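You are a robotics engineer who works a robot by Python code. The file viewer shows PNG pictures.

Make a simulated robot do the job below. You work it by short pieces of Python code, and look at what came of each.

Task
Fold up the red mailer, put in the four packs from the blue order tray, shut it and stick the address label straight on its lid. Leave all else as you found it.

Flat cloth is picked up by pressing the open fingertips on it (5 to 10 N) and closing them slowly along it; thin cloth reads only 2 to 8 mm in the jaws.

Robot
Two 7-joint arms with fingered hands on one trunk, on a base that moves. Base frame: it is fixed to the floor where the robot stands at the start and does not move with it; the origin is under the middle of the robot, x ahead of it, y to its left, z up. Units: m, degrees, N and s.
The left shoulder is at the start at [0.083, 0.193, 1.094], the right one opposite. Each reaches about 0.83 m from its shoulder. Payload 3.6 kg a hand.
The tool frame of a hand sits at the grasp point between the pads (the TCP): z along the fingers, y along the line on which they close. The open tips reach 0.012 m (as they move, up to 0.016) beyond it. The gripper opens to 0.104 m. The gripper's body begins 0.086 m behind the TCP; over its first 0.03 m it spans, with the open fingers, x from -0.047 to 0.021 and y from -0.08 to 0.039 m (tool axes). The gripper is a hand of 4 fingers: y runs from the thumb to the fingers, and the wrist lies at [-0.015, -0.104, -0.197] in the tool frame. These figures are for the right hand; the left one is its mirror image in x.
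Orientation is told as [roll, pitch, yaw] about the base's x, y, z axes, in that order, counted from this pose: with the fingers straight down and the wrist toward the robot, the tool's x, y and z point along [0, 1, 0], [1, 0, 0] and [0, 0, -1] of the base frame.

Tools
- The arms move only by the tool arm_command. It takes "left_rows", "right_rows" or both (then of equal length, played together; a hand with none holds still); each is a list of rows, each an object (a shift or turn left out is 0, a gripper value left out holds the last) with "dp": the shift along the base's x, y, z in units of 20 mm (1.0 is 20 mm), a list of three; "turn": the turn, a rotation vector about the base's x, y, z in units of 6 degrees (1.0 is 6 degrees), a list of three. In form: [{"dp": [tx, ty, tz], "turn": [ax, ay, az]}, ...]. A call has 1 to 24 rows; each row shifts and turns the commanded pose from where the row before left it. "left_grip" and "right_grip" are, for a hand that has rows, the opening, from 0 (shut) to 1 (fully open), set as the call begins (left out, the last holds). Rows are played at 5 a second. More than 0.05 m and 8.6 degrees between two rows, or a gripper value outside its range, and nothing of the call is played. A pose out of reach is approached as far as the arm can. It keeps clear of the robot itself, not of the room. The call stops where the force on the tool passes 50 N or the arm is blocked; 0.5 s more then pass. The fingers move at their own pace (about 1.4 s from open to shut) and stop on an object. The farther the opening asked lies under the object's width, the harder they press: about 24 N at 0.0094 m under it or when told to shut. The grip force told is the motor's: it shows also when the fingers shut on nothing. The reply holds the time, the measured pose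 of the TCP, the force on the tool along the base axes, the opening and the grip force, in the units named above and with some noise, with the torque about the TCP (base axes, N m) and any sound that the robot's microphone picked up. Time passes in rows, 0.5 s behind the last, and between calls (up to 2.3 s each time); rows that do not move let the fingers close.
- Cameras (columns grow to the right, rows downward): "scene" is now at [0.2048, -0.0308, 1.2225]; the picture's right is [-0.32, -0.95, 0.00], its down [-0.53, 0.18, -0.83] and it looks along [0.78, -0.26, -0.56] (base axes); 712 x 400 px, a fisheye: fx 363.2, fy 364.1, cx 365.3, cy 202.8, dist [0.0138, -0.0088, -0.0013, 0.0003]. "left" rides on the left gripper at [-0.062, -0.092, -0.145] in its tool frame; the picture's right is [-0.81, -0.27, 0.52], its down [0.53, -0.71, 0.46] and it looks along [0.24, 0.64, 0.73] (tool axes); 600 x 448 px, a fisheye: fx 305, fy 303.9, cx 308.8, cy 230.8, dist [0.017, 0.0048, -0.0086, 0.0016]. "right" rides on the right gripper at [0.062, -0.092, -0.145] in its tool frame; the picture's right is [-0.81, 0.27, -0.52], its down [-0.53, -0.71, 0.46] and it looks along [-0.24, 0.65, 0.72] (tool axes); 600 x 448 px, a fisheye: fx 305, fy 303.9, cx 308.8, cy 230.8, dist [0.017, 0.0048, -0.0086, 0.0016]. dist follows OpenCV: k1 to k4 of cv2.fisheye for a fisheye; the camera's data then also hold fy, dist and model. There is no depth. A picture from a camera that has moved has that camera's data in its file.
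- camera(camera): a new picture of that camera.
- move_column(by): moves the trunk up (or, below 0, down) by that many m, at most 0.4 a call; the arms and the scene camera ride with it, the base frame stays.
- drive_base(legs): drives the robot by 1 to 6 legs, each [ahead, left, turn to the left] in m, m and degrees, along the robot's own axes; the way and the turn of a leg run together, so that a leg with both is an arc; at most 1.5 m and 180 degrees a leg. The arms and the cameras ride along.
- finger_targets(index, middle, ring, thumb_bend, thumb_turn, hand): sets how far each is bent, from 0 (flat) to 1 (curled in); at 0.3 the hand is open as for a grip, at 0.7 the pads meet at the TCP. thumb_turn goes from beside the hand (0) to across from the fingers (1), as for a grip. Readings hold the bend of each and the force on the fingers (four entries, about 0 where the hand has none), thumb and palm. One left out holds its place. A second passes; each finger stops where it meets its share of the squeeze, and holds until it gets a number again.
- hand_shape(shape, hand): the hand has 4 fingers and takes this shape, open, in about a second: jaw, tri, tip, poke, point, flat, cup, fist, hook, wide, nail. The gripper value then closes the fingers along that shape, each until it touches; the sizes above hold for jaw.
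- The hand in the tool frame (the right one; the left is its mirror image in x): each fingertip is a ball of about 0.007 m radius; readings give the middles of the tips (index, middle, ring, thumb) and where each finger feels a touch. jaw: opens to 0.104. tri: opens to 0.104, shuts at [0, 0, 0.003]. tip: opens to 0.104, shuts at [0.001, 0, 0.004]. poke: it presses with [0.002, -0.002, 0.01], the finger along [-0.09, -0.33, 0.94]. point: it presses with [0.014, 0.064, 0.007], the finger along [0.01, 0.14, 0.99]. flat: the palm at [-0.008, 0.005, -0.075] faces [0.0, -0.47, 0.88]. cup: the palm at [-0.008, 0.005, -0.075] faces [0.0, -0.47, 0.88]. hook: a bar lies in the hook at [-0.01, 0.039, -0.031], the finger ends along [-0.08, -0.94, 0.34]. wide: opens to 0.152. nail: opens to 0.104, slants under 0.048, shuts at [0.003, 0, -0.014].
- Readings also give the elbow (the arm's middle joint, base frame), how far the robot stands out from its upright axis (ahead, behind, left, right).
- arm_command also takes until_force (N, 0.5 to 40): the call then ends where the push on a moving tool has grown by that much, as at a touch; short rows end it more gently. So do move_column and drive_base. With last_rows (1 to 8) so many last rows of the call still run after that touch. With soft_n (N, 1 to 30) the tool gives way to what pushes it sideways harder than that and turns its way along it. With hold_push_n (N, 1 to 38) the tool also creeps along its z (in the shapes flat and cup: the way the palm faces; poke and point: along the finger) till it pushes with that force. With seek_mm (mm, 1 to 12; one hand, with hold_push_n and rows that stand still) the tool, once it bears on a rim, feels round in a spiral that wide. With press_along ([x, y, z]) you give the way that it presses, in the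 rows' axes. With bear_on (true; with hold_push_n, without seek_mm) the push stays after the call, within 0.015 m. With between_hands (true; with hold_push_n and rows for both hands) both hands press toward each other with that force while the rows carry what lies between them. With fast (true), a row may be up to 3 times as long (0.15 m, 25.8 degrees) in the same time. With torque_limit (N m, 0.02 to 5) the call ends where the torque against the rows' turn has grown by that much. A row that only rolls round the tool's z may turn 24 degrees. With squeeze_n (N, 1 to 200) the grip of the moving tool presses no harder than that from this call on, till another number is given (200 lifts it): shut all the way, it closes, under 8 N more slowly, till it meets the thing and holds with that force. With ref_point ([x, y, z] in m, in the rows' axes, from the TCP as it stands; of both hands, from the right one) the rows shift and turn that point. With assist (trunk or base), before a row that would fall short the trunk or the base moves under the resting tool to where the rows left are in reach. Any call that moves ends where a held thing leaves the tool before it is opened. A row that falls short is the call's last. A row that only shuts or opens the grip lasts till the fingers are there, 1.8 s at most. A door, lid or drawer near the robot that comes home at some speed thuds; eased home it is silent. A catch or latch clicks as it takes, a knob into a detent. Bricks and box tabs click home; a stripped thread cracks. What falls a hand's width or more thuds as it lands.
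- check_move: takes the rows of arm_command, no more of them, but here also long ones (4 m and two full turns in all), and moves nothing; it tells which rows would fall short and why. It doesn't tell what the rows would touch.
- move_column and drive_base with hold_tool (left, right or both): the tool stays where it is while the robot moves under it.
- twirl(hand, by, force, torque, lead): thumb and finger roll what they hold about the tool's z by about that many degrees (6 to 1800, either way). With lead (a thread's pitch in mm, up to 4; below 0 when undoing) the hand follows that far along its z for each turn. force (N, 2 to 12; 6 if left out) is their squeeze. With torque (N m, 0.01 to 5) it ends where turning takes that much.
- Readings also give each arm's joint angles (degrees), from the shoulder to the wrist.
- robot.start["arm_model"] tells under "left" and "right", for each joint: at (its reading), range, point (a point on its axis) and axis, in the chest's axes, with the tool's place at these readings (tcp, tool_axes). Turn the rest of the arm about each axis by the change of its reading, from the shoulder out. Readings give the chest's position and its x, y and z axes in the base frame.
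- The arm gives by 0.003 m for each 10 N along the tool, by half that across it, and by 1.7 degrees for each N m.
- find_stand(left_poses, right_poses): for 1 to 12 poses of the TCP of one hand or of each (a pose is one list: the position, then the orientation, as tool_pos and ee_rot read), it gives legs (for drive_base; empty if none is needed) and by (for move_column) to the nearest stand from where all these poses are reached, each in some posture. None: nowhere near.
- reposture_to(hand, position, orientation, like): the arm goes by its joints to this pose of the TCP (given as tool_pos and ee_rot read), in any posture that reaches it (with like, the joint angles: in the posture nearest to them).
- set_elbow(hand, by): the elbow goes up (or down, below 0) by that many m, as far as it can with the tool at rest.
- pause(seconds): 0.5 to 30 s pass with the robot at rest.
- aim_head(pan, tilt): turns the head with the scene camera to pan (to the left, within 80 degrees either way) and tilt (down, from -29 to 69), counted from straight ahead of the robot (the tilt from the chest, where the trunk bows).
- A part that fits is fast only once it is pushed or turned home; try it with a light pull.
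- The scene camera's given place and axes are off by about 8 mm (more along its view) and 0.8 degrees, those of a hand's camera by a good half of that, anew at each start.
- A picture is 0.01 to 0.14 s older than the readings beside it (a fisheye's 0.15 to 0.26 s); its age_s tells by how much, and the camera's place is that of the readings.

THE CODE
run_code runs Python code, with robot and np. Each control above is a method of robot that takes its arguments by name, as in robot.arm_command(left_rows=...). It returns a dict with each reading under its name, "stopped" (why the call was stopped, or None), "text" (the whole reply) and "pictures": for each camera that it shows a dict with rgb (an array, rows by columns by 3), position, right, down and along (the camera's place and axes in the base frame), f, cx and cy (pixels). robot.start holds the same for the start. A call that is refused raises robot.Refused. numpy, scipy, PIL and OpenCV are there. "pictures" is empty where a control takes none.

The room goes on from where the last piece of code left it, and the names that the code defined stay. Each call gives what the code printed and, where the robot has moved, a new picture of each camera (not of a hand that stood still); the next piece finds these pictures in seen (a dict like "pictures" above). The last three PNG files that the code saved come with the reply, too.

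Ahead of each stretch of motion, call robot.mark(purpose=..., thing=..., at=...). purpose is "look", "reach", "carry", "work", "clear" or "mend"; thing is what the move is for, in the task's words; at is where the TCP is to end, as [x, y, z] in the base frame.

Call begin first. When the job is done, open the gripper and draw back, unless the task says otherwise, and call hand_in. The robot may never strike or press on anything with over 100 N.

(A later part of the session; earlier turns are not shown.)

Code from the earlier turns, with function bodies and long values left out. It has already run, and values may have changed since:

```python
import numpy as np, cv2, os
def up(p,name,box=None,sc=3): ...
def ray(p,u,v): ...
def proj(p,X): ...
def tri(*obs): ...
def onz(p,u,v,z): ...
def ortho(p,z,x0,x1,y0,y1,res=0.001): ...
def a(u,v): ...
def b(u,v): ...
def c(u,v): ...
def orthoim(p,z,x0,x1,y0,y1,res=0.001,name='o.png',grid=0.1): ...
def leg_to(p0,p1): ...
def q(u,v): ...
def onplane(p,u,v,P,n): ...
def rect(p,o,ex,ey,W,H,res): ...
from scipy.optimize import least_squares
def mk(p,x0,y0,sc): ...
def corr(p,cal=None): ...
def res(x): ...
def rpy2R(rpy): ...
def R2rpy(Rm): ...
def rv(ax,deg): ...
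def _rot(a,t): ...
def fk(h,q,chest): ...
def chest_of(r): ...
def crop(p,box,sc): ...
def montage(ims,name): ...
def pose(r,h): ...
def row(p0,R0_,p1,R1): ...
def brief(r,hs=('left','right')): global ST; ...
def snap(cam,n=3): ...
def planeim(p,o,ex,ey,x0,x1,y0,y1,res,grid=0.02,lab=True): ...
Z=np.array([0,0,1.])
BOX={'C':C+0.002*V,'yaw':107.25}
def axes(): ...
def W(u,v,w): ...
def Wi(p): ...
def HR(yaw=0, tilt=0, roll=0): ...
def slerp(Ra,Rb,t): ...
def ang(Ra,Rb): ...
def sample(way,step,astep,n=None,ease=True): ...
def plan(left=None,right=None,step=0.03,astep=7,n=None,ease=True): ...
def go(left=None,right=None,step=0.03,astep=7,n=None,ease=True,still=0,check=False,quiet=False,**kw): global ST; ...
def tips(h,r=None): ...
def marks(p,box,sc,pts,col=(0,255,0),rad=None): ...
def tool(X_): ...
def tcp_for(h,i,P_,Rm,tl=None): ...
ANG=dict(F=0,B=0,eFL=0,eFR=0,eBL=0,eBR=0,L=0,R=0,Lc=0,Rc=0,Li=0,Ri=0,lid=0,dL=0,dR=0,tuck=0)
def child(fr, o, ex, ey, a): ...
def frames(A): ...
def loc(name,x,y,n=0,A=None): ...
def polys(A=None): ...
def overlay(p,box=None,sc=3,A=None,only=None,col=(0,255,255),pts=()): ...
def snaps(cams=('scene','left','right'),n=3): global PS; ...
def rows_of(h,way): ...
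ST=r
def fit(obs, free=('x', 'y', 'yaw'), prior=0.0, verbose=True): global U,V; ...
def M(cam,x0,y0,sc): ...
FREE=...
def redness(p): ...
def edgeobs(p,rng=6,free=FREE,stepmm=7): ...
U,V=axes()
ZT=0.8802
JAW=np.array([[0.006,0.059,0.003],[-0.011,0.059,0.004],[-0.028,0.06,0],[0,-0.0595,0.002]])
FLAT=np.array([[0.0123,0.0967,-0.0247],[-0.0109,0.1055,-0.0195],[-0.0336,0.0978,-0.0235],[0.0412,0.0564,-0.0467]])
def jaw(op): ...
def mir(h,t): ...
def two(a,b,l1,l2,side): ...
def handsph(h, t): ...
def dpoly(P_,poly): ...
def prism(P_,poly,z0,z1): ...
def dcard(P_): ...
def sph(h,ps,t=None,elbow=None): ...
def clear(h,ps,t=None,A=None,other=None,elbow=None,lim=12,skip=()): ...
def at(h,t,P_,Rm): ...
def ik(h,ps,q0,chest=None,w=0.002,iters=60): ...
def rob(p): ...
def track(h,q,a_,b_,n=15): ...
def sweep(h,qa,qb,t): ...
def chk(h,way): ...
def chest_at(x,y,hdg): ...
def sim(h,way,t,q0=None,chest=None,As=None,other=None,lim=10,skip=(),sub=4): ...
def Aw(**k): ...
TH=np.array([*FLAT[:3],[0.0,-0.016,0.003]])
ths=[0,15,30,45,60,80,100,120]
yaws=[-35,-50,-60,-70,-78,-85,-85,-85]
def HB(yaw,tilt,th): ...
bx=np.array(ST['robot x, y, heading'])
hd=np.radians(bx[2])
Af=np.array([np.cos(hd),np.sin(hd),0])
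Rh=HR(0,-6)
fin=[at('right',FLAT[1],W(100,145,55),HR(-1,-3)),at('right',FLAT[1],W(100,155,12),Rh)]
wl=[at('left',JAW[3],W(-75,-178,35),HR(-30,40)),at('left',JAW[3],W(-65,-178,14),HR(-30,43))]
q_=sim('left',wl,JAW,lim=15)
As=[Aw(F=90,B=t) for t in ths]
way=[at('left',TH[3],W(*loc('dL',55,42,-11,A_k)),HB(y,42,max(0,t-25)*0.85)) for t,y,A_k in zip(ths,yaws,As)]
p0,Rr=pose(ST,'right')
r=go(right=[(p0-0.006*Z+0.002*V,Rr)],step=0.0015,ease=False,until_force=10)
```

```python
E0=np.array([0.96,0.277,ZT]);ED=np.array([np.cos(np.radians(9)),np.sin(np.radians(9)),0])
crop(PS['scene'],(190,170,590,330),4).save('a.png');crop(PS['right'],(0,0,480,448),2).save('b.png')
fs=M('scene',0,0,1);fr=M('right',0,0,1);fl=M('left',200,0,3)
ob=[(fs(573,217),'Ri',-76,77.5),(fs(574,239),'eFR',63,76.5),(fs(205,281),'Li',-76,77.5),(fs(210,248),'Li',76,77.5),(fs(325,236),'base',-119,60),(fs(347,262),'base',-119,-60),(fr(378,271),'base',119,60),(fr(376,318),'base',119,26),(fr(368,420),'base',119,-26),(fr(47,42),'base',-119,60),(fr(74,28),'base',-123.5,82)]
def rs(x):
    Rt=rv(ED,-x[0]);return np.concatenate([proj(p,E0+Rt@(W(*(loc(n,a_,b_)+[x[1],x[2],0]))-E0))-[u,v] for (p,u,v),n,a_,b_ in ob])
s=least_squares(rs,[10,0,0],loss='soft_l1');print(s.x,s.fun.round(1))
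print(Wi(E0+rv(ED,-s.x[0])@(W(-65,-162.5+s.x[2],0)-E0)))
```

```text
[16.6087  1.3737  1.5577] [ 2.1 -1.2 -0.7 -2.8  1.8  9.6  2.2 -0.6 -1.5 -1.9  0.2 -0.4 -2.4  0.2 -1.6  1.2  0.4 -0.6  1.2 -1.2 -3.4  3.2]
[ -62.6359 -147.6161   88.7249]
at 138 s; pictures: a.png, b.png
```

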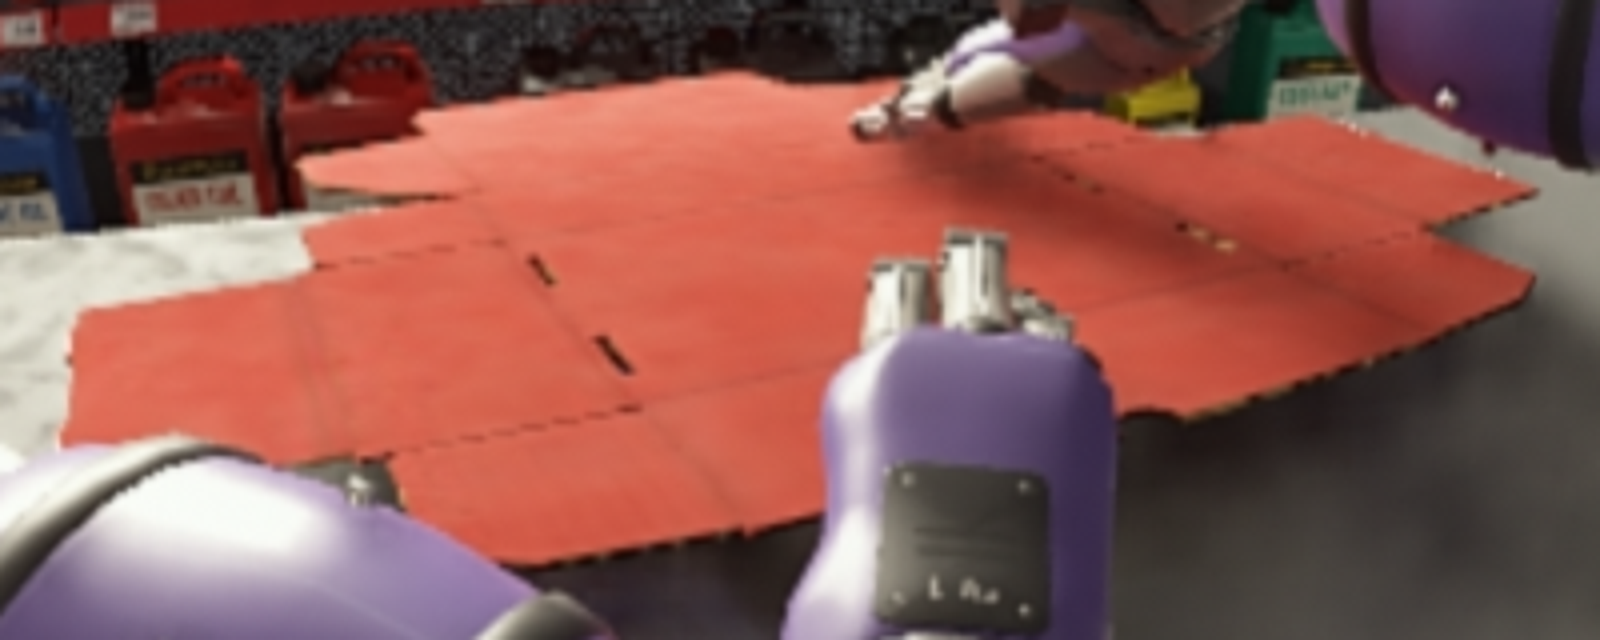

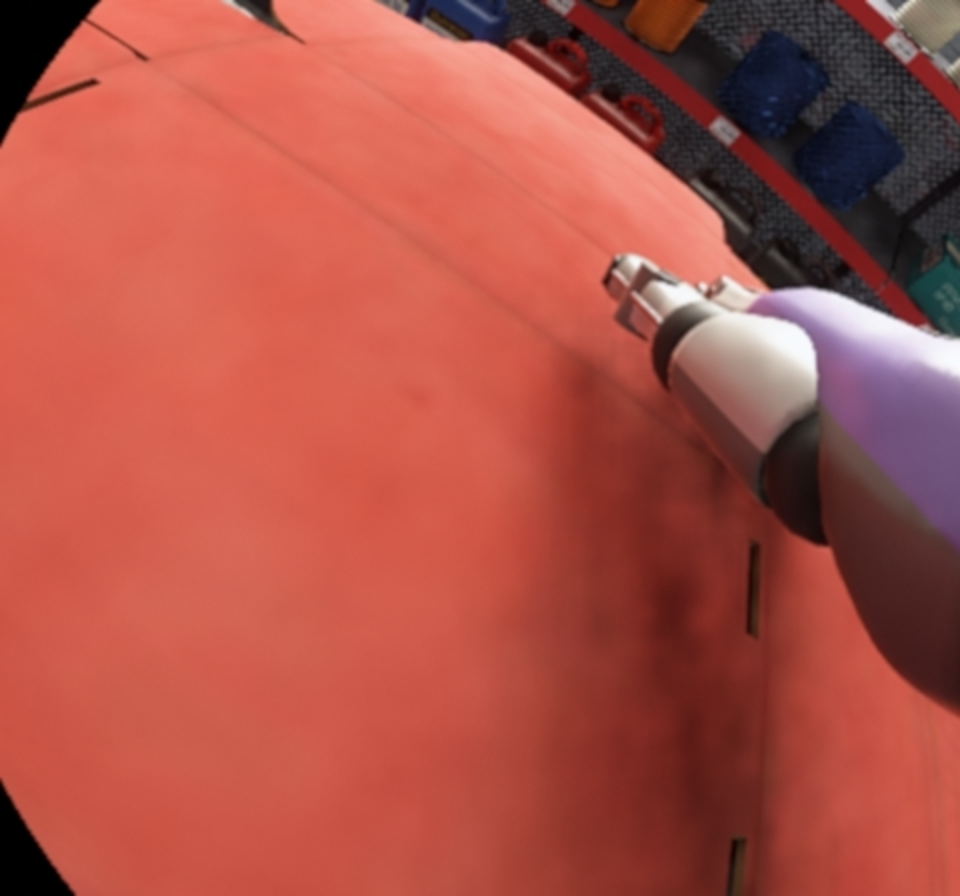

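```python
BOX['C']=W(1,1.5,0)
Rh=HR(12,-16);hold=at('right',FLAT[1],W(55,48,5),Rh)
for F in(90,110,125):print(F,clear('right',hold,FLAT,A=Aw(F=F),lim=15))
Rl=HR(-30,43)
robot.mark(purpose="reach",thing="red mailer: front wall",at=list(at('left',JAW[3],W(-62,-147,7),Rl)[0]))
r=go(left=[at('left',JAW[3],W(-62,-147,7),Rl)],step=0.012,quiet=True);print(Wi(tips('left'))[3],r['left_finger forces'])
p0,Rr=pose(ST,'right')
robot.mark(purpose="work",thing="red mailer: hold its base down",at=list(hold[0]))
wr=[(p0+0.008*Z,Rr),(p0+0.022*Z-0.01*V,Rr),at('right',FLAT[1],W(58,52,30),Rh)]
print(chk('right',wr+[hold]))
r=go(right=wr[:1],step=0.002,ease=False,quiet=True)
r=go(right=wr[1:],step=0.022)
print(Wi(tips('left'))[3],r['left_finger forces'],r.get('left_touch'))
```

```text
90 {'f1-base': -2, 'f2-base': 4, 'f0-base': 5, 'f1-table': 0, 'f2-table': 6, 'f0-table': 7}
110 {'f1-base': -2, 'f2-base': 4, 'f0-base': 5, 'palm-F': 15, 'th-F': 7, 'f1-table': 0, 'f2-table': 6, 'f0-table': 7}
125 {'f1-base': -2, 'f2-base': 4, 'f0-base': 5, 'palm-F': 8, 'f0-F': 13, 'th-F': 2, 'f1-table': 0, 'f2-table': 6, 'f0-table': 7}
[ -62.0577 -147.8091    7.9452] [0.0, 0.1, 0.0, 0.0, 0.1, 0.0]
every row is in reach
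t 142.7 stopped None
right [1.0909, 0.114, 0.9209] [-0.4, 15.9, 120.7] F [-0.4, 0.0, 0.0] T [-0.02, 0.02, -0.03] w 0.0 0.2 flat ff [0.0, 0.1, 0.0, 0.0, 0.0, 0.0]
   q [-45.7, 130.3, 81.2, 88.1, 92.1, -69.7, 14.1] elbow [1.3034, -0.1459, 1.1361]
  >> right joints allow a turn about the tool's z of: [70.0, -60.0]
  >> stops so far: 1
[ -61.9666 -148.158     8.0452] [0.0, 0.0, 0.0, 0.0, 0.2, 0.0] None
at 143 s; pictures: scene, right, left
```

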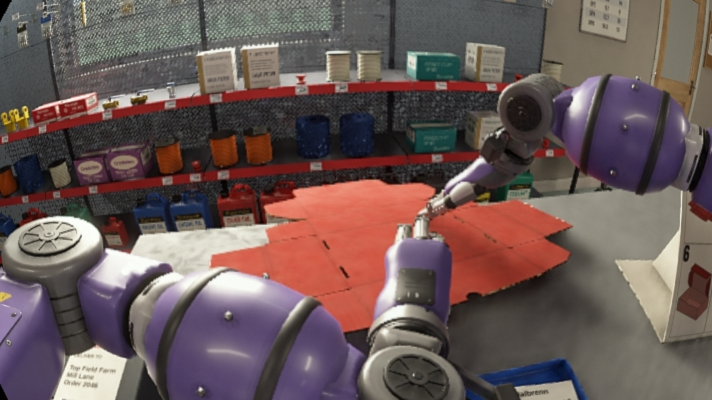

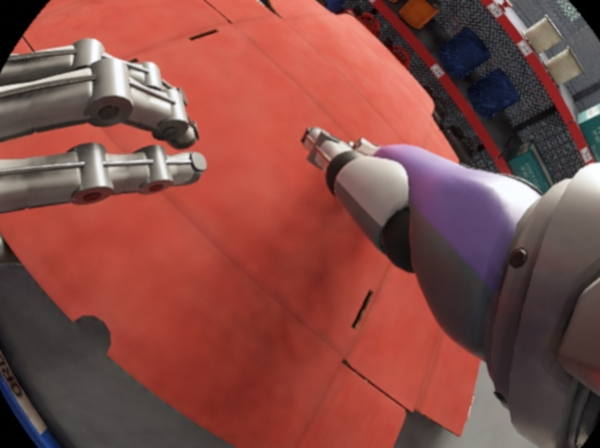

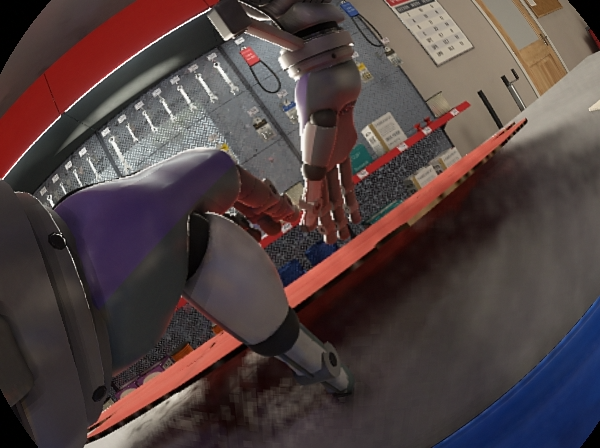

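```python
r=go(right=[at('right',FLAT[1],W(58,55,-3),Rh)],step=0.005,ease=False,until_force=7);print(Wi(tips('right')))
r=robot.arm_command(right_rows=[{'dp':[0,0,0]}]*3,hold_push_n=10,press_along=[0,0,-1],bear_on=True);brief(r);print(Wi(tips('right')),Wi(tips('left'))[3])
snaps(n=3);overlay(PS['right'],(0,0,500,448),2,A=Aw(F=30)).save('b.png');overlay(PS['left'],(100,0,600,448),2,A=Aw(F=30)).save('c.png')
```

```text
t 144.9 stopped stopped in row 7 (right hand): the force on the tool changed by as much as was asked; the commanded pose now lies on the row's line, as far along as the tool got
right [1.087, 0.1174, 0.8958] [0.5, 14.8, 121.4] F [-1.3, 0.8, 4.7] T [0.35, 0.16, 0.09] w 0.0 0.1 flat ff [0.0, 3.7, 0.1, 0.0, 0.0, 0.0]
   q [-48.2, 130.3, 79.8, 88.0, 91.1, -65.1, 13.7] elbow [1.3042, -0.1466, 1.1235]
  >> right_touch: [-, [-0.0112, 0.1071, -0.0156], -, -]
  >> right joints allow a turn about the tool's z of: [70.0, -60.0]
  >> stops so far: 1
  >> stopped in row 7 (right hand): the force on the tool changed by as much as was asked; the commanded pose now lies on the row's line, as far along as the tool got
[[34.8646 44.0013 12.8818]
 [55.9271 57.4999  5.8241]
 [79.5523 54.4478 11.0534]
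 [13.9332  5.3561 44.6894]]
t 146.1 stopped None
left [1.0035, 0.0257, 0.9317] [-0.3, -43.1, 79.3] F [0.0, 0.8, 0.8] T [0.01, -0.02, -0.02] w 0.102 0.0 jaw ff [0.1, 0.1, 0.0, 0.0, 0.0, 0.1]
   q [117.0, 9.7, -103.2, 120.9, -1.5, -94.2, 100.2] elbow [0.6694, -0.1245, 1.0572]
right [1.0861, 0.1179, 0.8942] [0.4, 14.0, 121.3] F [0.1, -1.2, 8.1] T [0.82, 0.41, 0.03] w 0.0 0.0 flat ff [0.0, 8.1, 0.1, 0.1, 0.0, 0.0]
   q [-48.3, 130.0, 79.7, 88.3, 90.8, -64.2, 13.8] elbow [1.3053, -0.1476, 1.1246]
  >> right_touch: [-, [-0.0101, 0.1081, -0.0158], -, -]
  >> right joints allow a turn about the tool's z of: [70.0, -60.0]
  >> stops so far: 1
[[34.3017 44.8116 12.6552]
 [54.8928 58.2275  5.5685]
 [79.0007 55.2245 10.9138]
 [13.361   5.752  43.9464]] [ -61.8524 -147.0765    6.8972]
at 146 s; pictures: scene, right, b.png, c.png
```

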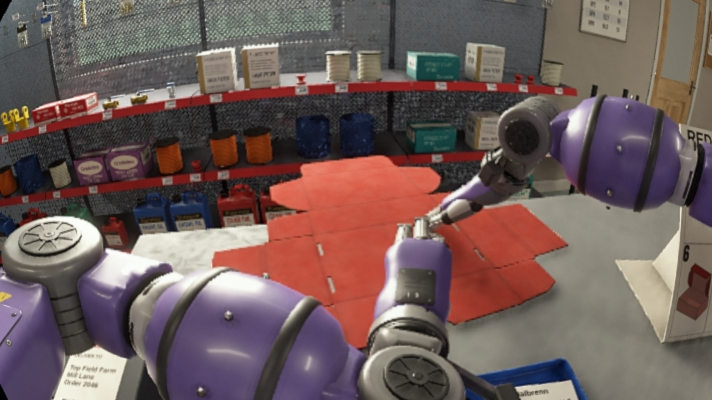

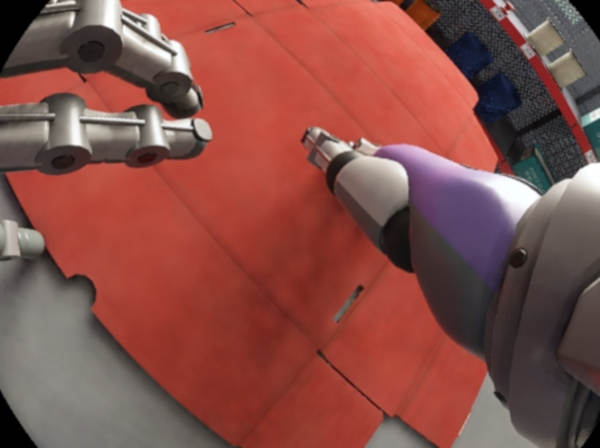

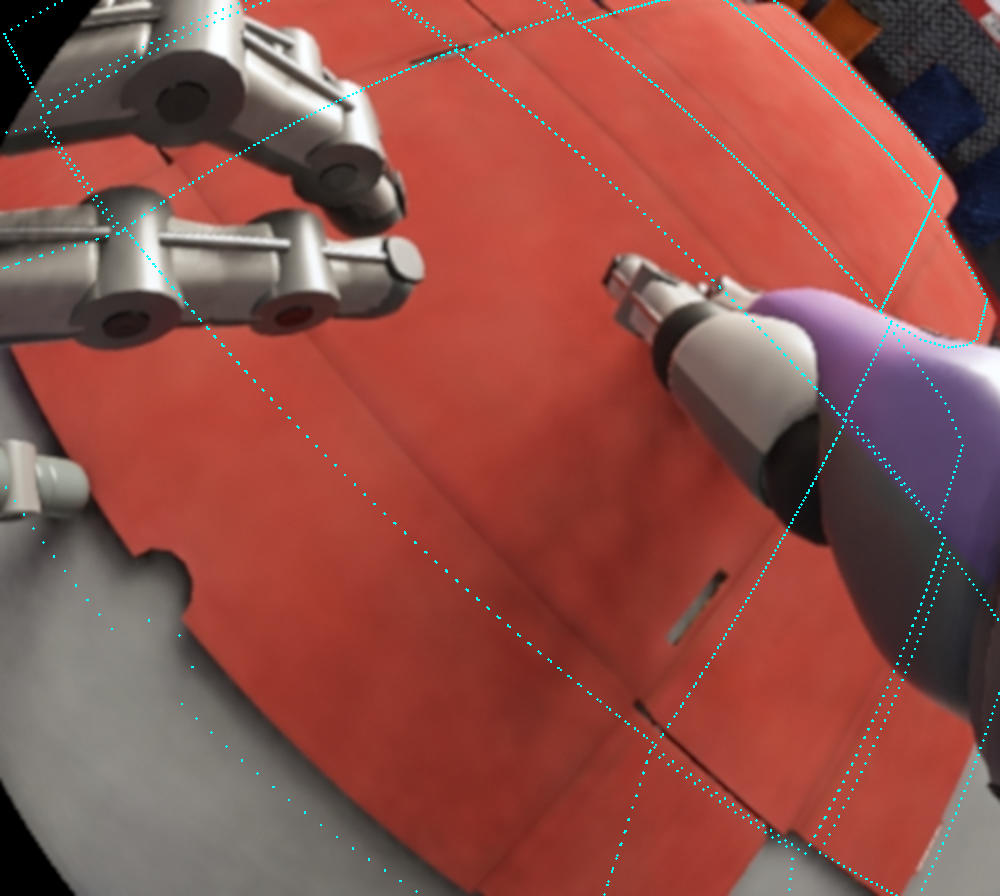

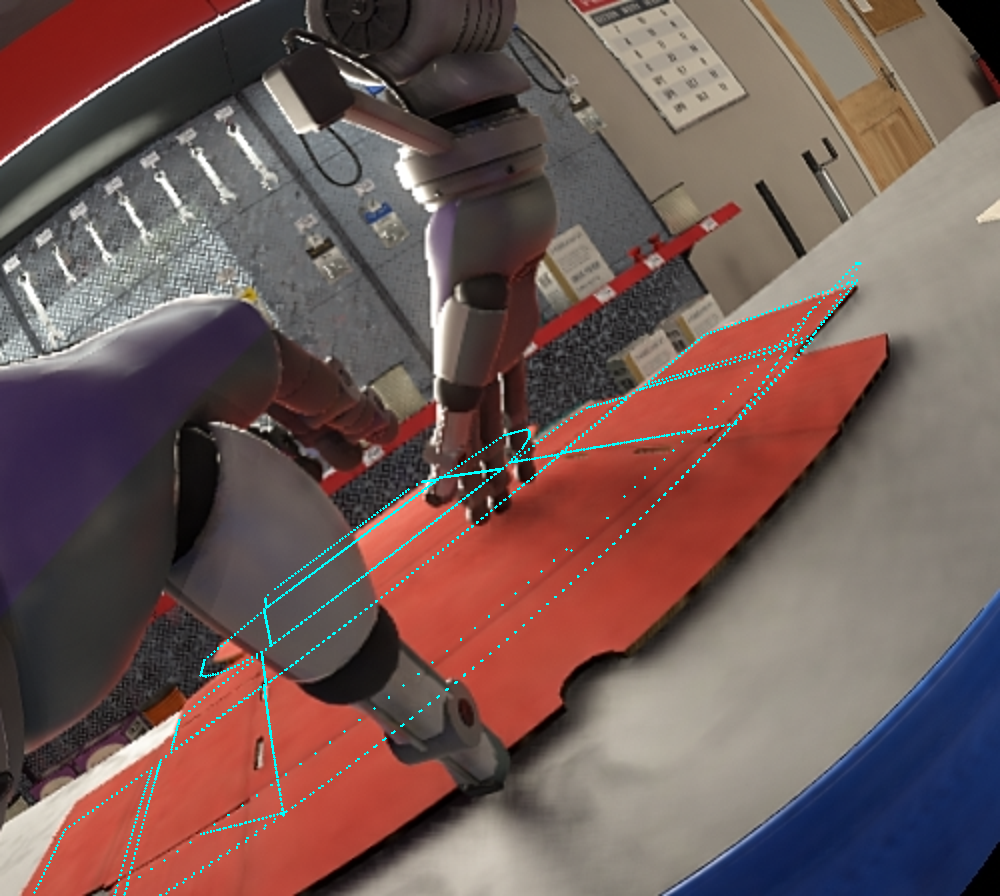

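```python
def autofit(free=('x','y','yaw'),cams=None,edges=FREE,rngs=(7,3),verbose=True):
    for rg in rngs:
        E=[(corr(PS[k]),edgeobs(PS[k],rg,edges)) for k in (cams or PS)]
        C0=BOX['C'].copy();y0=BOX['yaw'];A0=dict(ANG)
        def setx(x):
            BOX['C']=C0.copy();BOX['yaw']=y0;ANG.update(A0)
            for k,v in zip(free,x):
                if k in('x','y','z'):BOX['C']['xyz'.index(k)]+=v/1000
                elif k=='yaw':BOX['yaw']+=v
                else:ANG[k]+=v
        def rs(x):
            setx(x);f=frames(ANG);U_,V_=axes();Bm=np.array([U_,V_,Z]);r=[np.array(x)*0.02]
            for p,o in E:
                if o:r.append(np.sum((proj(p,BOX['C']+np.array([f[n][0]+x_[0]*f[n][1]+x_[1]*f[n][2] for n,x_,_,_ in o])@Bm/1000)-np.array([e[2] for e in o]))*np.array([e[3] for e in o]),1))
            return np.concatenate(r)
        s=least_squares(rs,np.zeros(len(free)),loss='cauchy',f_scale=1.5);setx(s.x)
    global U,V;U,V=axes()
    if verbose:print(BOX,{k:round(ANG[k],1) for k in free if k in ANG},[len(o) for _,o in E],'med',np.median(np.abs(s.fun)).round(2))
fr=M('right',0,0,2);fl=M('left',100,0,2)
fit([(fr(640,706),'base',123.5,-82),(fr(168,160),'base',-123.5,-82),(fr(135,556),'F',-11,81),(fr(184,620),'F',11,81),(fl(886,335),'eFR',7,76.5),(fl(857,284),'Ri',-76,77.5)])
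autofit()
def edge_v(u):
    o=W(u,0,0);n=np.array([-ED[1],ED[0],0]);return ((E0-o)@n)/(V@n)*1e3
print([round(edge_v(u)) for u in(-160,-122,0,100,122)])
overlay(PS['right'],(0,0,500,448),2).save('b.png');overlay(PS['scene'],(190,140,590,360),3).save('a.png')
```

```text
{'C': array([0.9953, 0.1587, 0.8822]), 'yaw': np.float64(103.8358781927519)} {} res [ -1.   -0.3   4.    2.2   0.4   1.1  -1.    0.1 -41.5  10.7   1.3   0.5]
{'C': array([0.9944, 0.1582, 0.8822]), 'yaw': np.float64(104.25757463390158)} {} [148, 126, 68] med 0.66
[138, 134, 123, 114, 112]
at 146 s; pictures: b.png, a.png
```

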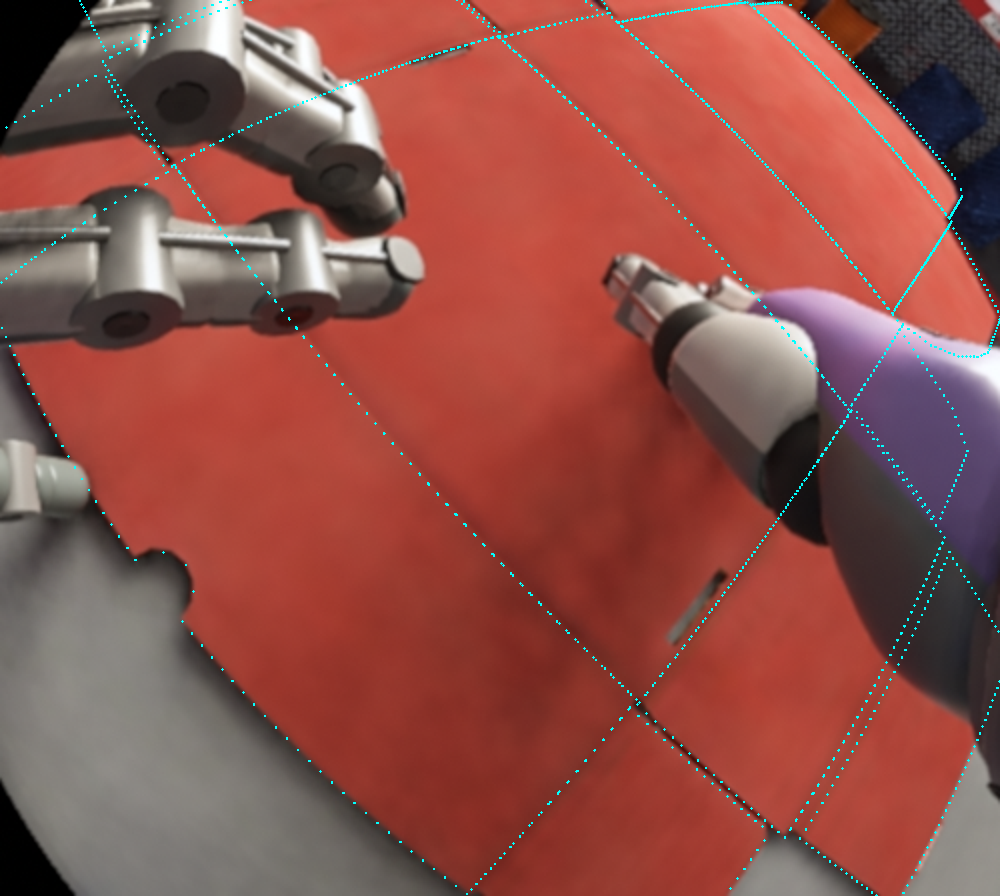

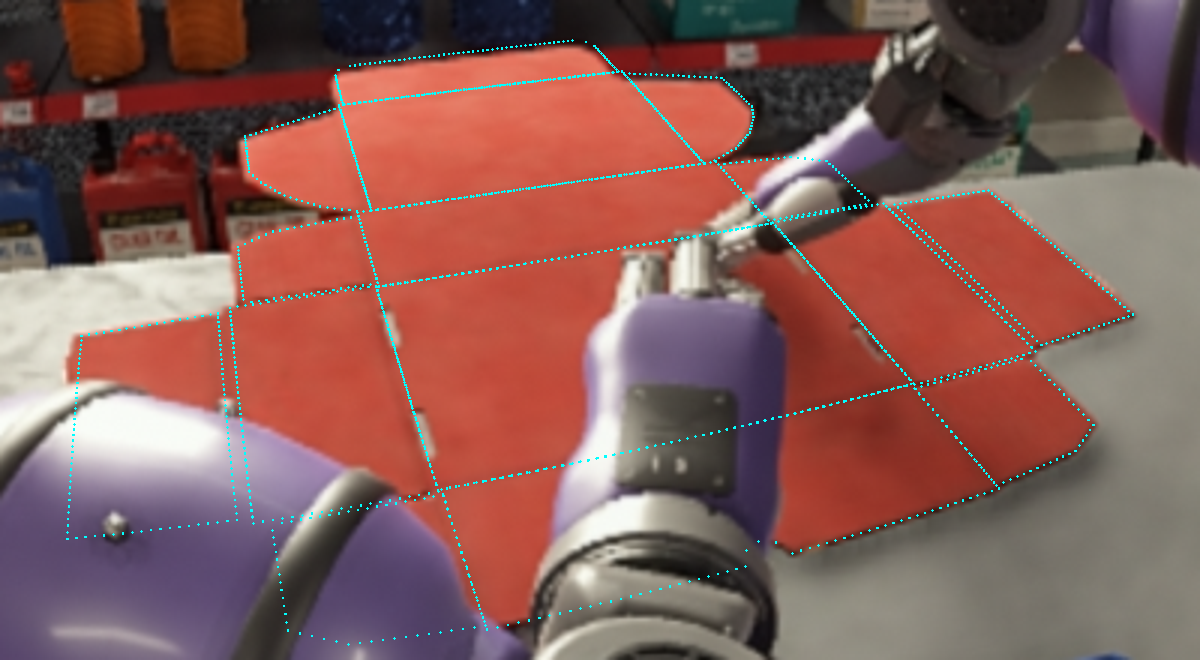

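```python
NT=np.array([*FLAT[:3],[0.0018,-0.0209,-0.015]]);NT[:3,0]=[.008,-.011,-.03]
Rl=HR(-20,16);Rh2=HR(4,-6);Rh=HR(15,-16);hold=at('right',FLAT[1],W(50,55,5),Rh)
ths=[12,30,50,70,90,110,125]
way=[at('left',NT[3],W(*loc('F',-60,68,-10,Aw(F=t))),HR(-20,16+t*0.12)) for t in ths]
sim('left',[at('left',NT[3],W(-60,-178,13),Rl)]+way,NT,As=[ANG]+[Aw(F=t) for t in ths],other=sph('right',hold,FLAT),lim=15)
p0,Rr=pose(ST,'right');wr=[(p0+0.02*Z,Rr),at('right',FLAT[1],W(100,145,30),Rh2),at('right',FLAT[1],W(105,156,12),Rh2)]
print(chk('right',wr+[at('right',FLAT[1],W(105,156,-3),Rh2)]))
```

```text
0 [115  11 -93 119  28 -95  94] err 0 d 0.357 [ 0.66 -0.13  1.05] {'th-F': 12, 'th-table': 7, 'th-tray': 4}
1 [115  13 -94 115  26 -90  92] err 0 d 0.373 [ 0.65 -0.13  1.05] {'th-F': -4, 'th-table': -1}
2 [116  13 -93 116  26 -91  91] err 0 d 0.369 [ 0.65 -0.13  1.06] {'th-F': -1}
3 [118  14 -91 116  26 -90  90] err 0 d 0.370 [ 0.65 -0.13  1.07] {'th-F': 0}
4 [120  15 -91 114  25 -88  89] err 0 d 0.377 [ 0.64 -0.13  1.08] {'th-F': 0}
5 [120  16 -91 111  23 -84  88] err 0 d 0.388 [ 0.64 -0.13  1.08] {'th-F': 0}
6 [120  16 -92 108  20 -80  87] err 0 d 0.401 [ 0.64 -0.13  1.08] {'th-F': 0}
7 [119  17 -93 105  17 -77  88] err 0 d 0.411 [ 0.63 -0.13  1.07] {'th-F': 0}
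every row is in reach
at 146 s; pictures: scene
```

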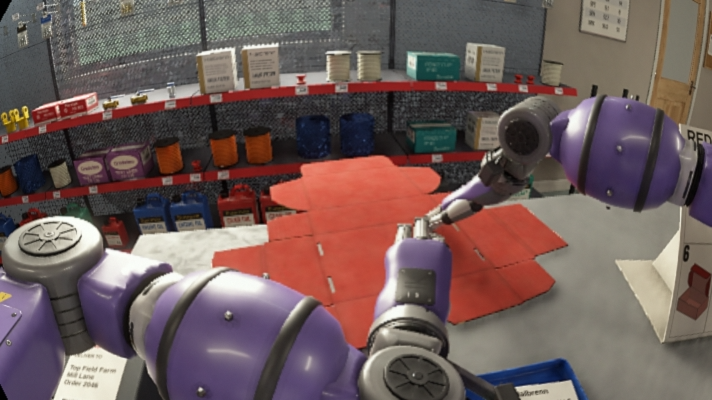

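```python
robot.mark(purpose="mend",thing="red mailer: front wall",at=list(at('left',NT[3],W(-45,-176,13),Rl)[0]))
r=go(left=[at('left',JAW[3],W(-55,-172,25),HR(-27,38))],right=wr[:1],n=3,quiet=True)
r=robot.hand_shape(shape='nail',hand='left');ST=r
r=go(left=[at('left',NT[3],W(-45,-165,48),HR(-22,22))],right=wr[1:],n=7,left_grip=0.25,still=1,quiet=True);print(r['left_fingertips'])
r=robot.finger_targets(index=0.0,middle=0.0,ring=0.0,hand='left');ST=r
r=go(left=[at('left',NT[3],W(-45,-176,30),Rl),at('left',NT[3],W(-45,-176,13),Rl)],step=0.01);print(r['left_fingertips'],Wi(tips('left')),Wi(tips('right')))
```

```text
[[-0.0022, 0.018, -0.0145], [0.0087, -0.0038, -0.0482], [0.0247, -0.0073, -0.0558], [-0.0017, -0.0199, -0.0162]]
t 153.1 stopped None
left [0.9961, 0.002, 0.8867] [0.2, -16.4, 84.1] F [0.7, 0.0, -0.3] T [-0.02, -0.02, 0.01] w 0.0949 0.0 fingers ff [0.1, 0.0, 0.0, 0.1, 0.1, 0.1]
   q [115.7, 8.4, -93.3, 115.7, 28.4, -94.3, 94.0] elbow [0.6753, -0.123, 1.0538]
  >> left joints allow a turn about the tool's z of: [230.0, -90.0]
  >> stops so far: 1
[[-0.0111, 0.0881, -0.0195], [0.0093, 0.0673, -0.0067], [0.0306, 0.0562, -0.0123], [-0.0023, -0.0212, -0.0147]] [[   0.927   -81.4724   48.0436]
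 [ -23.903   -89.7849   29.9601]
 [ -48.1014  -93.9518   32.2695]
 [ -43.0183 -175.6006   12.6085]] [[ 84.0834 144.3404  16.312 ]
 [106.2168 155.0309   9.1785]
 [129.8157 148.3781  15.0002]
 [ 57.774  104.8001  42.5357]]
at 153 s; pictures: scene, right, left
```

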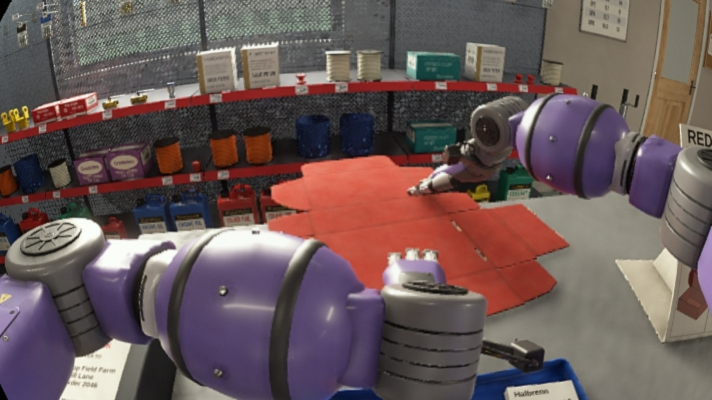

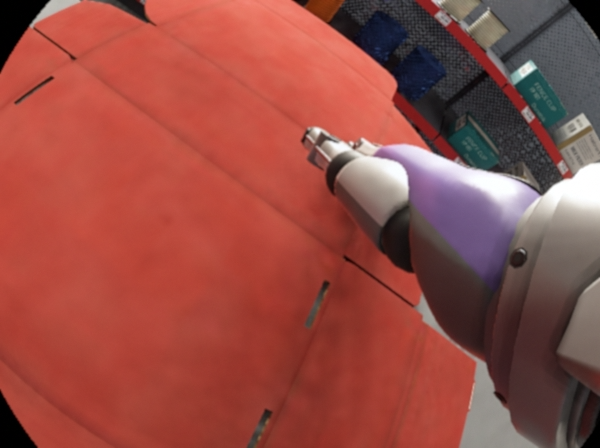

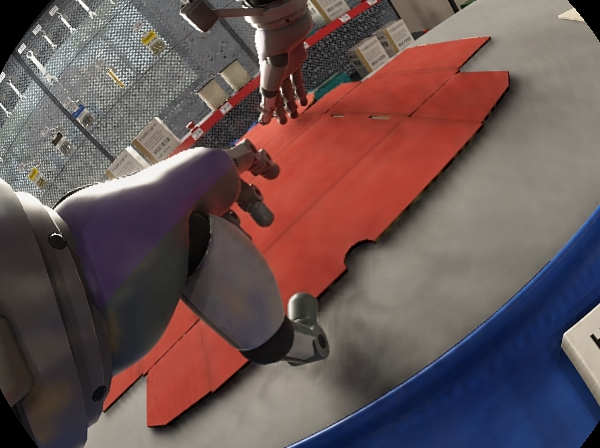

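```python
r=robot.finger_targets(index=0.0,middle=0.0,ring=0.0,hand='left');ST=r;print(r['left_fingertips'],r['left_bend'],Wi(tips('left')))
p0,Rr=pose(ST,'right')
robot.mark(purpose="work",thing="red mailer: tip its front up over the table's edge",at=list(p0-0.009*Z))
r=go(right=[(p0-0.009*Z,Rr)],step=0.0018,ease=False,until_force=8);print(Wi(tips('right')),r['left_finger forces'])
```

```text
[[-0.0122, 0.0962, -0.0254], [0.0111, 0.0865, -0.0076], [0.0308, 0.0762, -0.0132], [-0.0023, -0.0212, -0.0147]] [0.0, 0.14, 0.18, 0.5, 1.0] [[   3.9861  -76.1021   56.1868]
 [ -19.4277  -72.0906   36.4504]
 [ -41.8591  -76.0869   38.9804]
 [ -43.1152 -175.576    12.8085]]
t 155.9 stopped None
right [1.0825, 0.2293, 0.874] [0.0, 6.0, 108.0] F [0.2, 0.1, 0.6] T [0.11, 0.05, 0.02] w 0.0 0.1 flat ff [0.0, 1.0, 0.0, 0.0, 0.0, 0.0]
   q [-53.2, 143.2, 79.5, 62.2, 88.5, -54.1, 15.8] elbow [1.2464, -0.106, 1.1104]
  >> right_touch: [-, [-0.0097, 0.1067, -0.0149], -, -]
  >> right joints allow a turn about the tool's z of: [30.0, -20.0]
  >> stops so far: 1
[[ 84.2113 144.9542   6.2568]
 [107.2204 156.2899   2.0081]
 [129.9502 148.9166   4.9484]
 [ 57.8388 105.3688  32.3488]] [0.1, 0.0, 0.0, 0.0, 0.1, 0.0]
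at 156 s; pictures: scene, right, left
```

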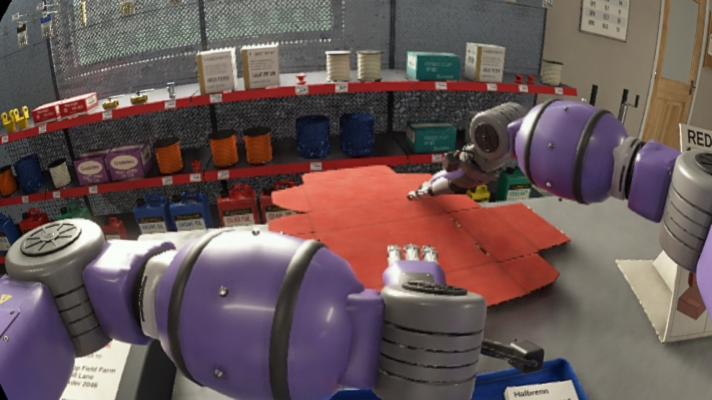

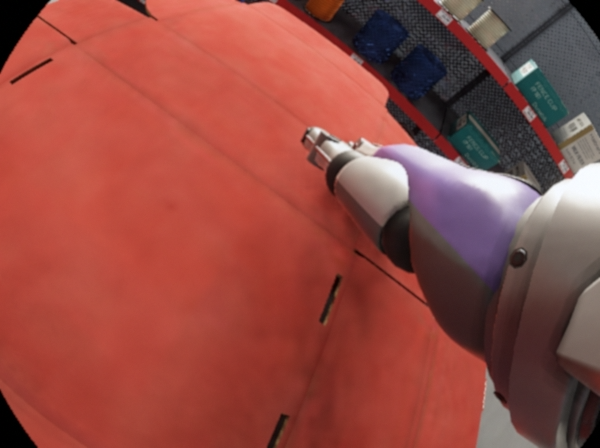

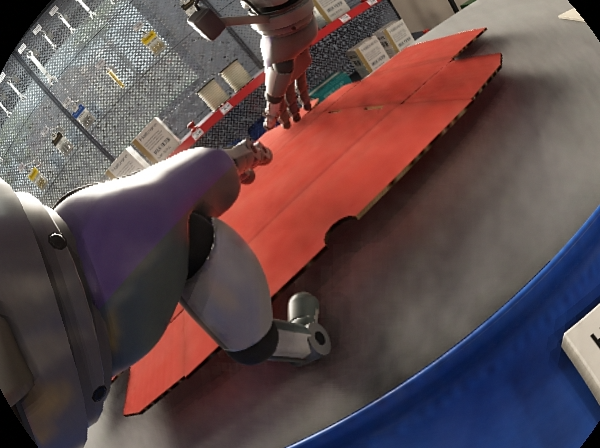

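```python
snaps(n=2);crop(PS['left'],(230,150,430,380),5).save('a.png')
fl=M('left',0,0,1)
for uv in((325,244),(357,217)):print(Wi(onplane(*fl(*uv),W(0,-161,0),V)))
print(ST['left_fingertips'],Wi(tips('left')))
```

```text
[ -12.2087 -161.       22.0328]
[  10.5785 -161.       19.8256]
[[-0.0122, 0.0962, -0.0254], [0.0111, 0.1042, -0.0168], [0.0331, 0.0965, -0.0243], [-0.0023, -0.0212, -0.0147]] [[   3.9615  -76.1991   56.1868]
 [ -14.4659  -58.6972   50.2735]
 [ -38.3764  -60.0675   55.368 ]
 [ -43.1399 -175.6729   12.8085]]
at 156 s; pictures: a.png
```

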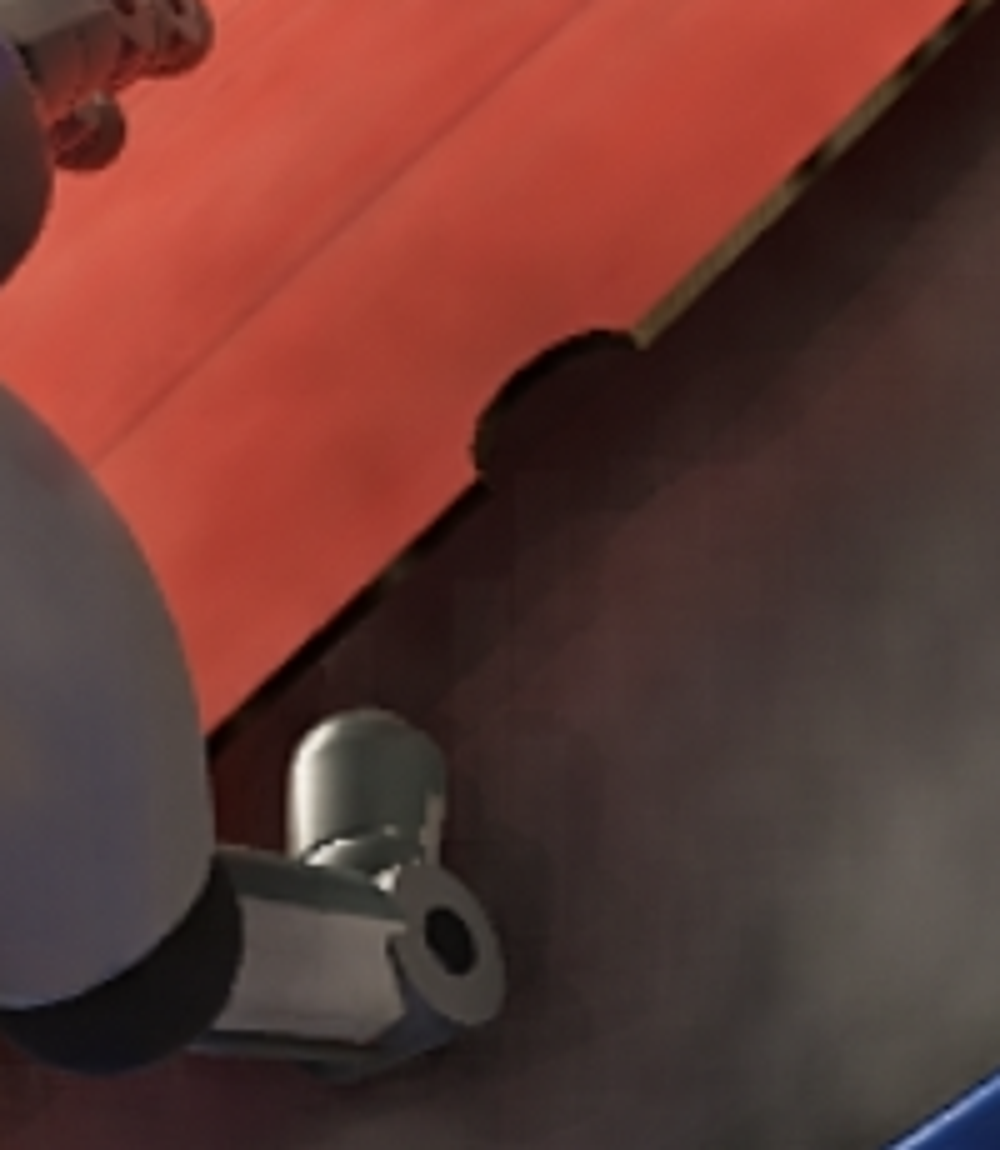

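```python
p0,Rr=pose(ST,'right')
r=go(right=[(p0-0.0022*Z,Rr)],n=2,quiet=True)
robot.mark(purpose="reach",thing="red mailer: front wall",at=list(at('left',NT[3],W(-43,-151,11),Rl)[0]))
r=go(left=[at('left',NT[3],W(-43,-172,11),Rl),at('left',NT[3],W(-43,-151,11),Rl)],step=0.007);print(Wi(tips('left'))[3],r['right_finger forces'])
```

```text
t 158.2 stopped None
left [0.99, 0.0251, 0.884] [0.2, -15.9, 84.2] F [0.6, 0.6, 0.5] T [-0.02, 0.0, 0.02] w 0.1036 0.1 fingers ff [0.1, 0.0, 0.1, 0.0, 0.0, 0.0]
   q [116.0, 9.7, -93.4, 111.8, 29.2, -89.6, 91.5] elbow [0.6692, -0.1231, 1.0562]
  >> right_touch: [-, [-0.0108, 0.1042, -0.0138], -, -]
  >> left joints allow a turn about the tool's z of: [70.0, -100.0]
  >> stops so far: 1
[ -43.1752 -151.6533   10.1219] [0.0, 0.9, 0.0, 0.1, 0.1, 0.1]
at 158 s; pictures: scene, left
```

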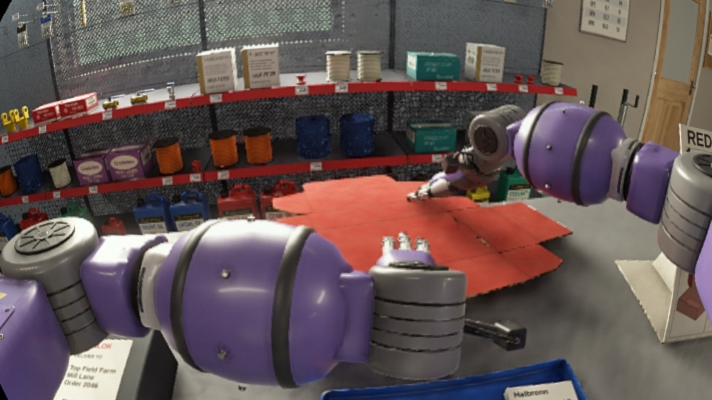

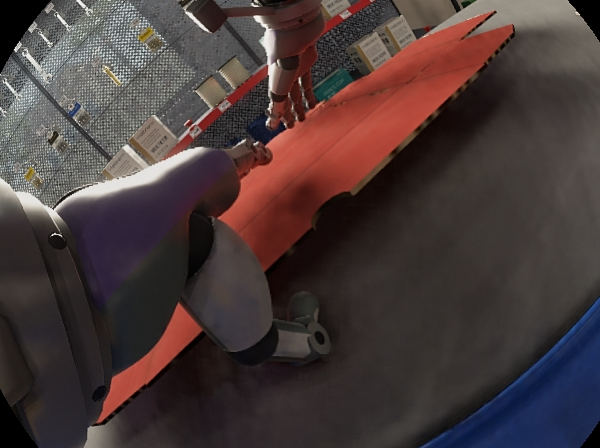

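```python
NT=mir('left',ST['left_fingertips']);hold=at('right',FLAT[1],W(62,52,5),Rh)
ths=[20,40,60,80,100,115,130]
way=[at('left',NT[3],W(*loc('F',-43,68,-10,Aw(F=t))),HR(-20,16+t*0.1)) for t in ths]
sim('left',way,NT,As=[Aw(F=t) for t in ths],other=sph('right',hold,FLAT),lim=25)
p0,Rr=pose(ST,'right')
robot.mark(purpose="work",thing="red mailer: hold its base down",at=list(hold[0]))
r=go(right=[(p0+0.008*Z,Rr)],step=0.002,ease=False,quiet=True)
r=go(right=[(p0+0.022*Z-0.01*V,Rr),at('right',FLAT[1],W(62,52,24),Rh)],step=0.022,quiet=True)
r=go(right=[at('right',FLAT[1],W(62,52,-3),Rh)],step=0.005,ease=False,until_force=7,quiet=True)
r=robot.arm_command(right_rows=[{'dp':[0,0,0]}]*3,hold_push_n=12,press_along=[0,0,-1],bear_on=True);brief(r);print(Wi(tips('right')),Wi(tips('left'))[3])
snaps(n=2);overlay(PS['right'],(0,0,500,448),2,A=Aw(F=15)).save('b.png');overlay(PS['left'],(100,0,600,448),2,A=Aw(F=15)).save('c.png')
```

```text
0 [116   9 -94 112  27 -90  92] err 0 d 0.385 [ 0.67 -0.12  1.06] {'th-F': -3, 'th-table': 8}
1 [118  10 -92 112  28 -90  91] err 0 d 0.384 [ 0.67 -0.12  1.07] {'th-F': 0}
2 [120  11 -91 111  28 -88  90] err 0 d 0.389 [ 0.66 -0.12  1.08] {'th-F': 0}
3 [121  12 -91 109  27 -86  88] err 0 d 0.398 [ 0.66 -0.12  1.08] {'th-F': 0}
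4 [121  12 -91 106  25 -82  87] err 0 d 0.410 [ 0.65 -0.13  1.09] {'th-F': 0}
5 [121  13 -92 103  23 -79  87] err 0 d 0.420 [ 0.65 -0.13  1.08] {'th-F': 0}
6 [120  13 -93 100  20 -76  87] err 0 d 0.430 [ 0.65 -0.13  1.08] {'th-F': 0}
t 164.5 stopped None
left [0.9879, 0.0247, 0.8832] [0.2, -16.0, 84.2] F [0.3, 0.3, -1.8] T [0.04, 0.0, 0.03] w 0.1042 0.8 fingers ff [0.1, 0.0, 0.1, 0.0, 1.4, 0.1]
   q [115.4, 9.7, -94.0, 111.5, 28.5, -89.2, 91.8] elbow [0.6702, -0.1242, 1.0588]
right [1.0816, 0.127, 0.8936] [-0.1, 14.2, 119.4] F [0.6, 0.2, 7.6] T [0.81, 0.34, -0.04] w 0.0 0.1 flat ff [0.0, 7.8, 0.0, 0.0, 0.1, 0.0]
   q [-48.6, 132.1, 78.6, 86.0, 90.1, -63.5, 15.4] elbow [1.2976, -0.1408, 1.1268]
  >> left_touch: [-, -, -, [-0.0023, -0.0194, -0.021]]
  >> right_touch: [-, [-0.0107, 0.1091, -0.0186], -, -]
  >> right joints allow a turn about the tool's z of: [60.0, -50.0]
  >> stops so far: 1
[[38.8798 41.398  11.6032]
 [58.2343 57.5601  6.3973]
 [82.9813 54.1527 10.2477]
 [19.7452  1.324  42.768 ]] [ -45.314  -151.5374    9.2792]
at 165 s; pictures: scene, right, b.png, c.png
```

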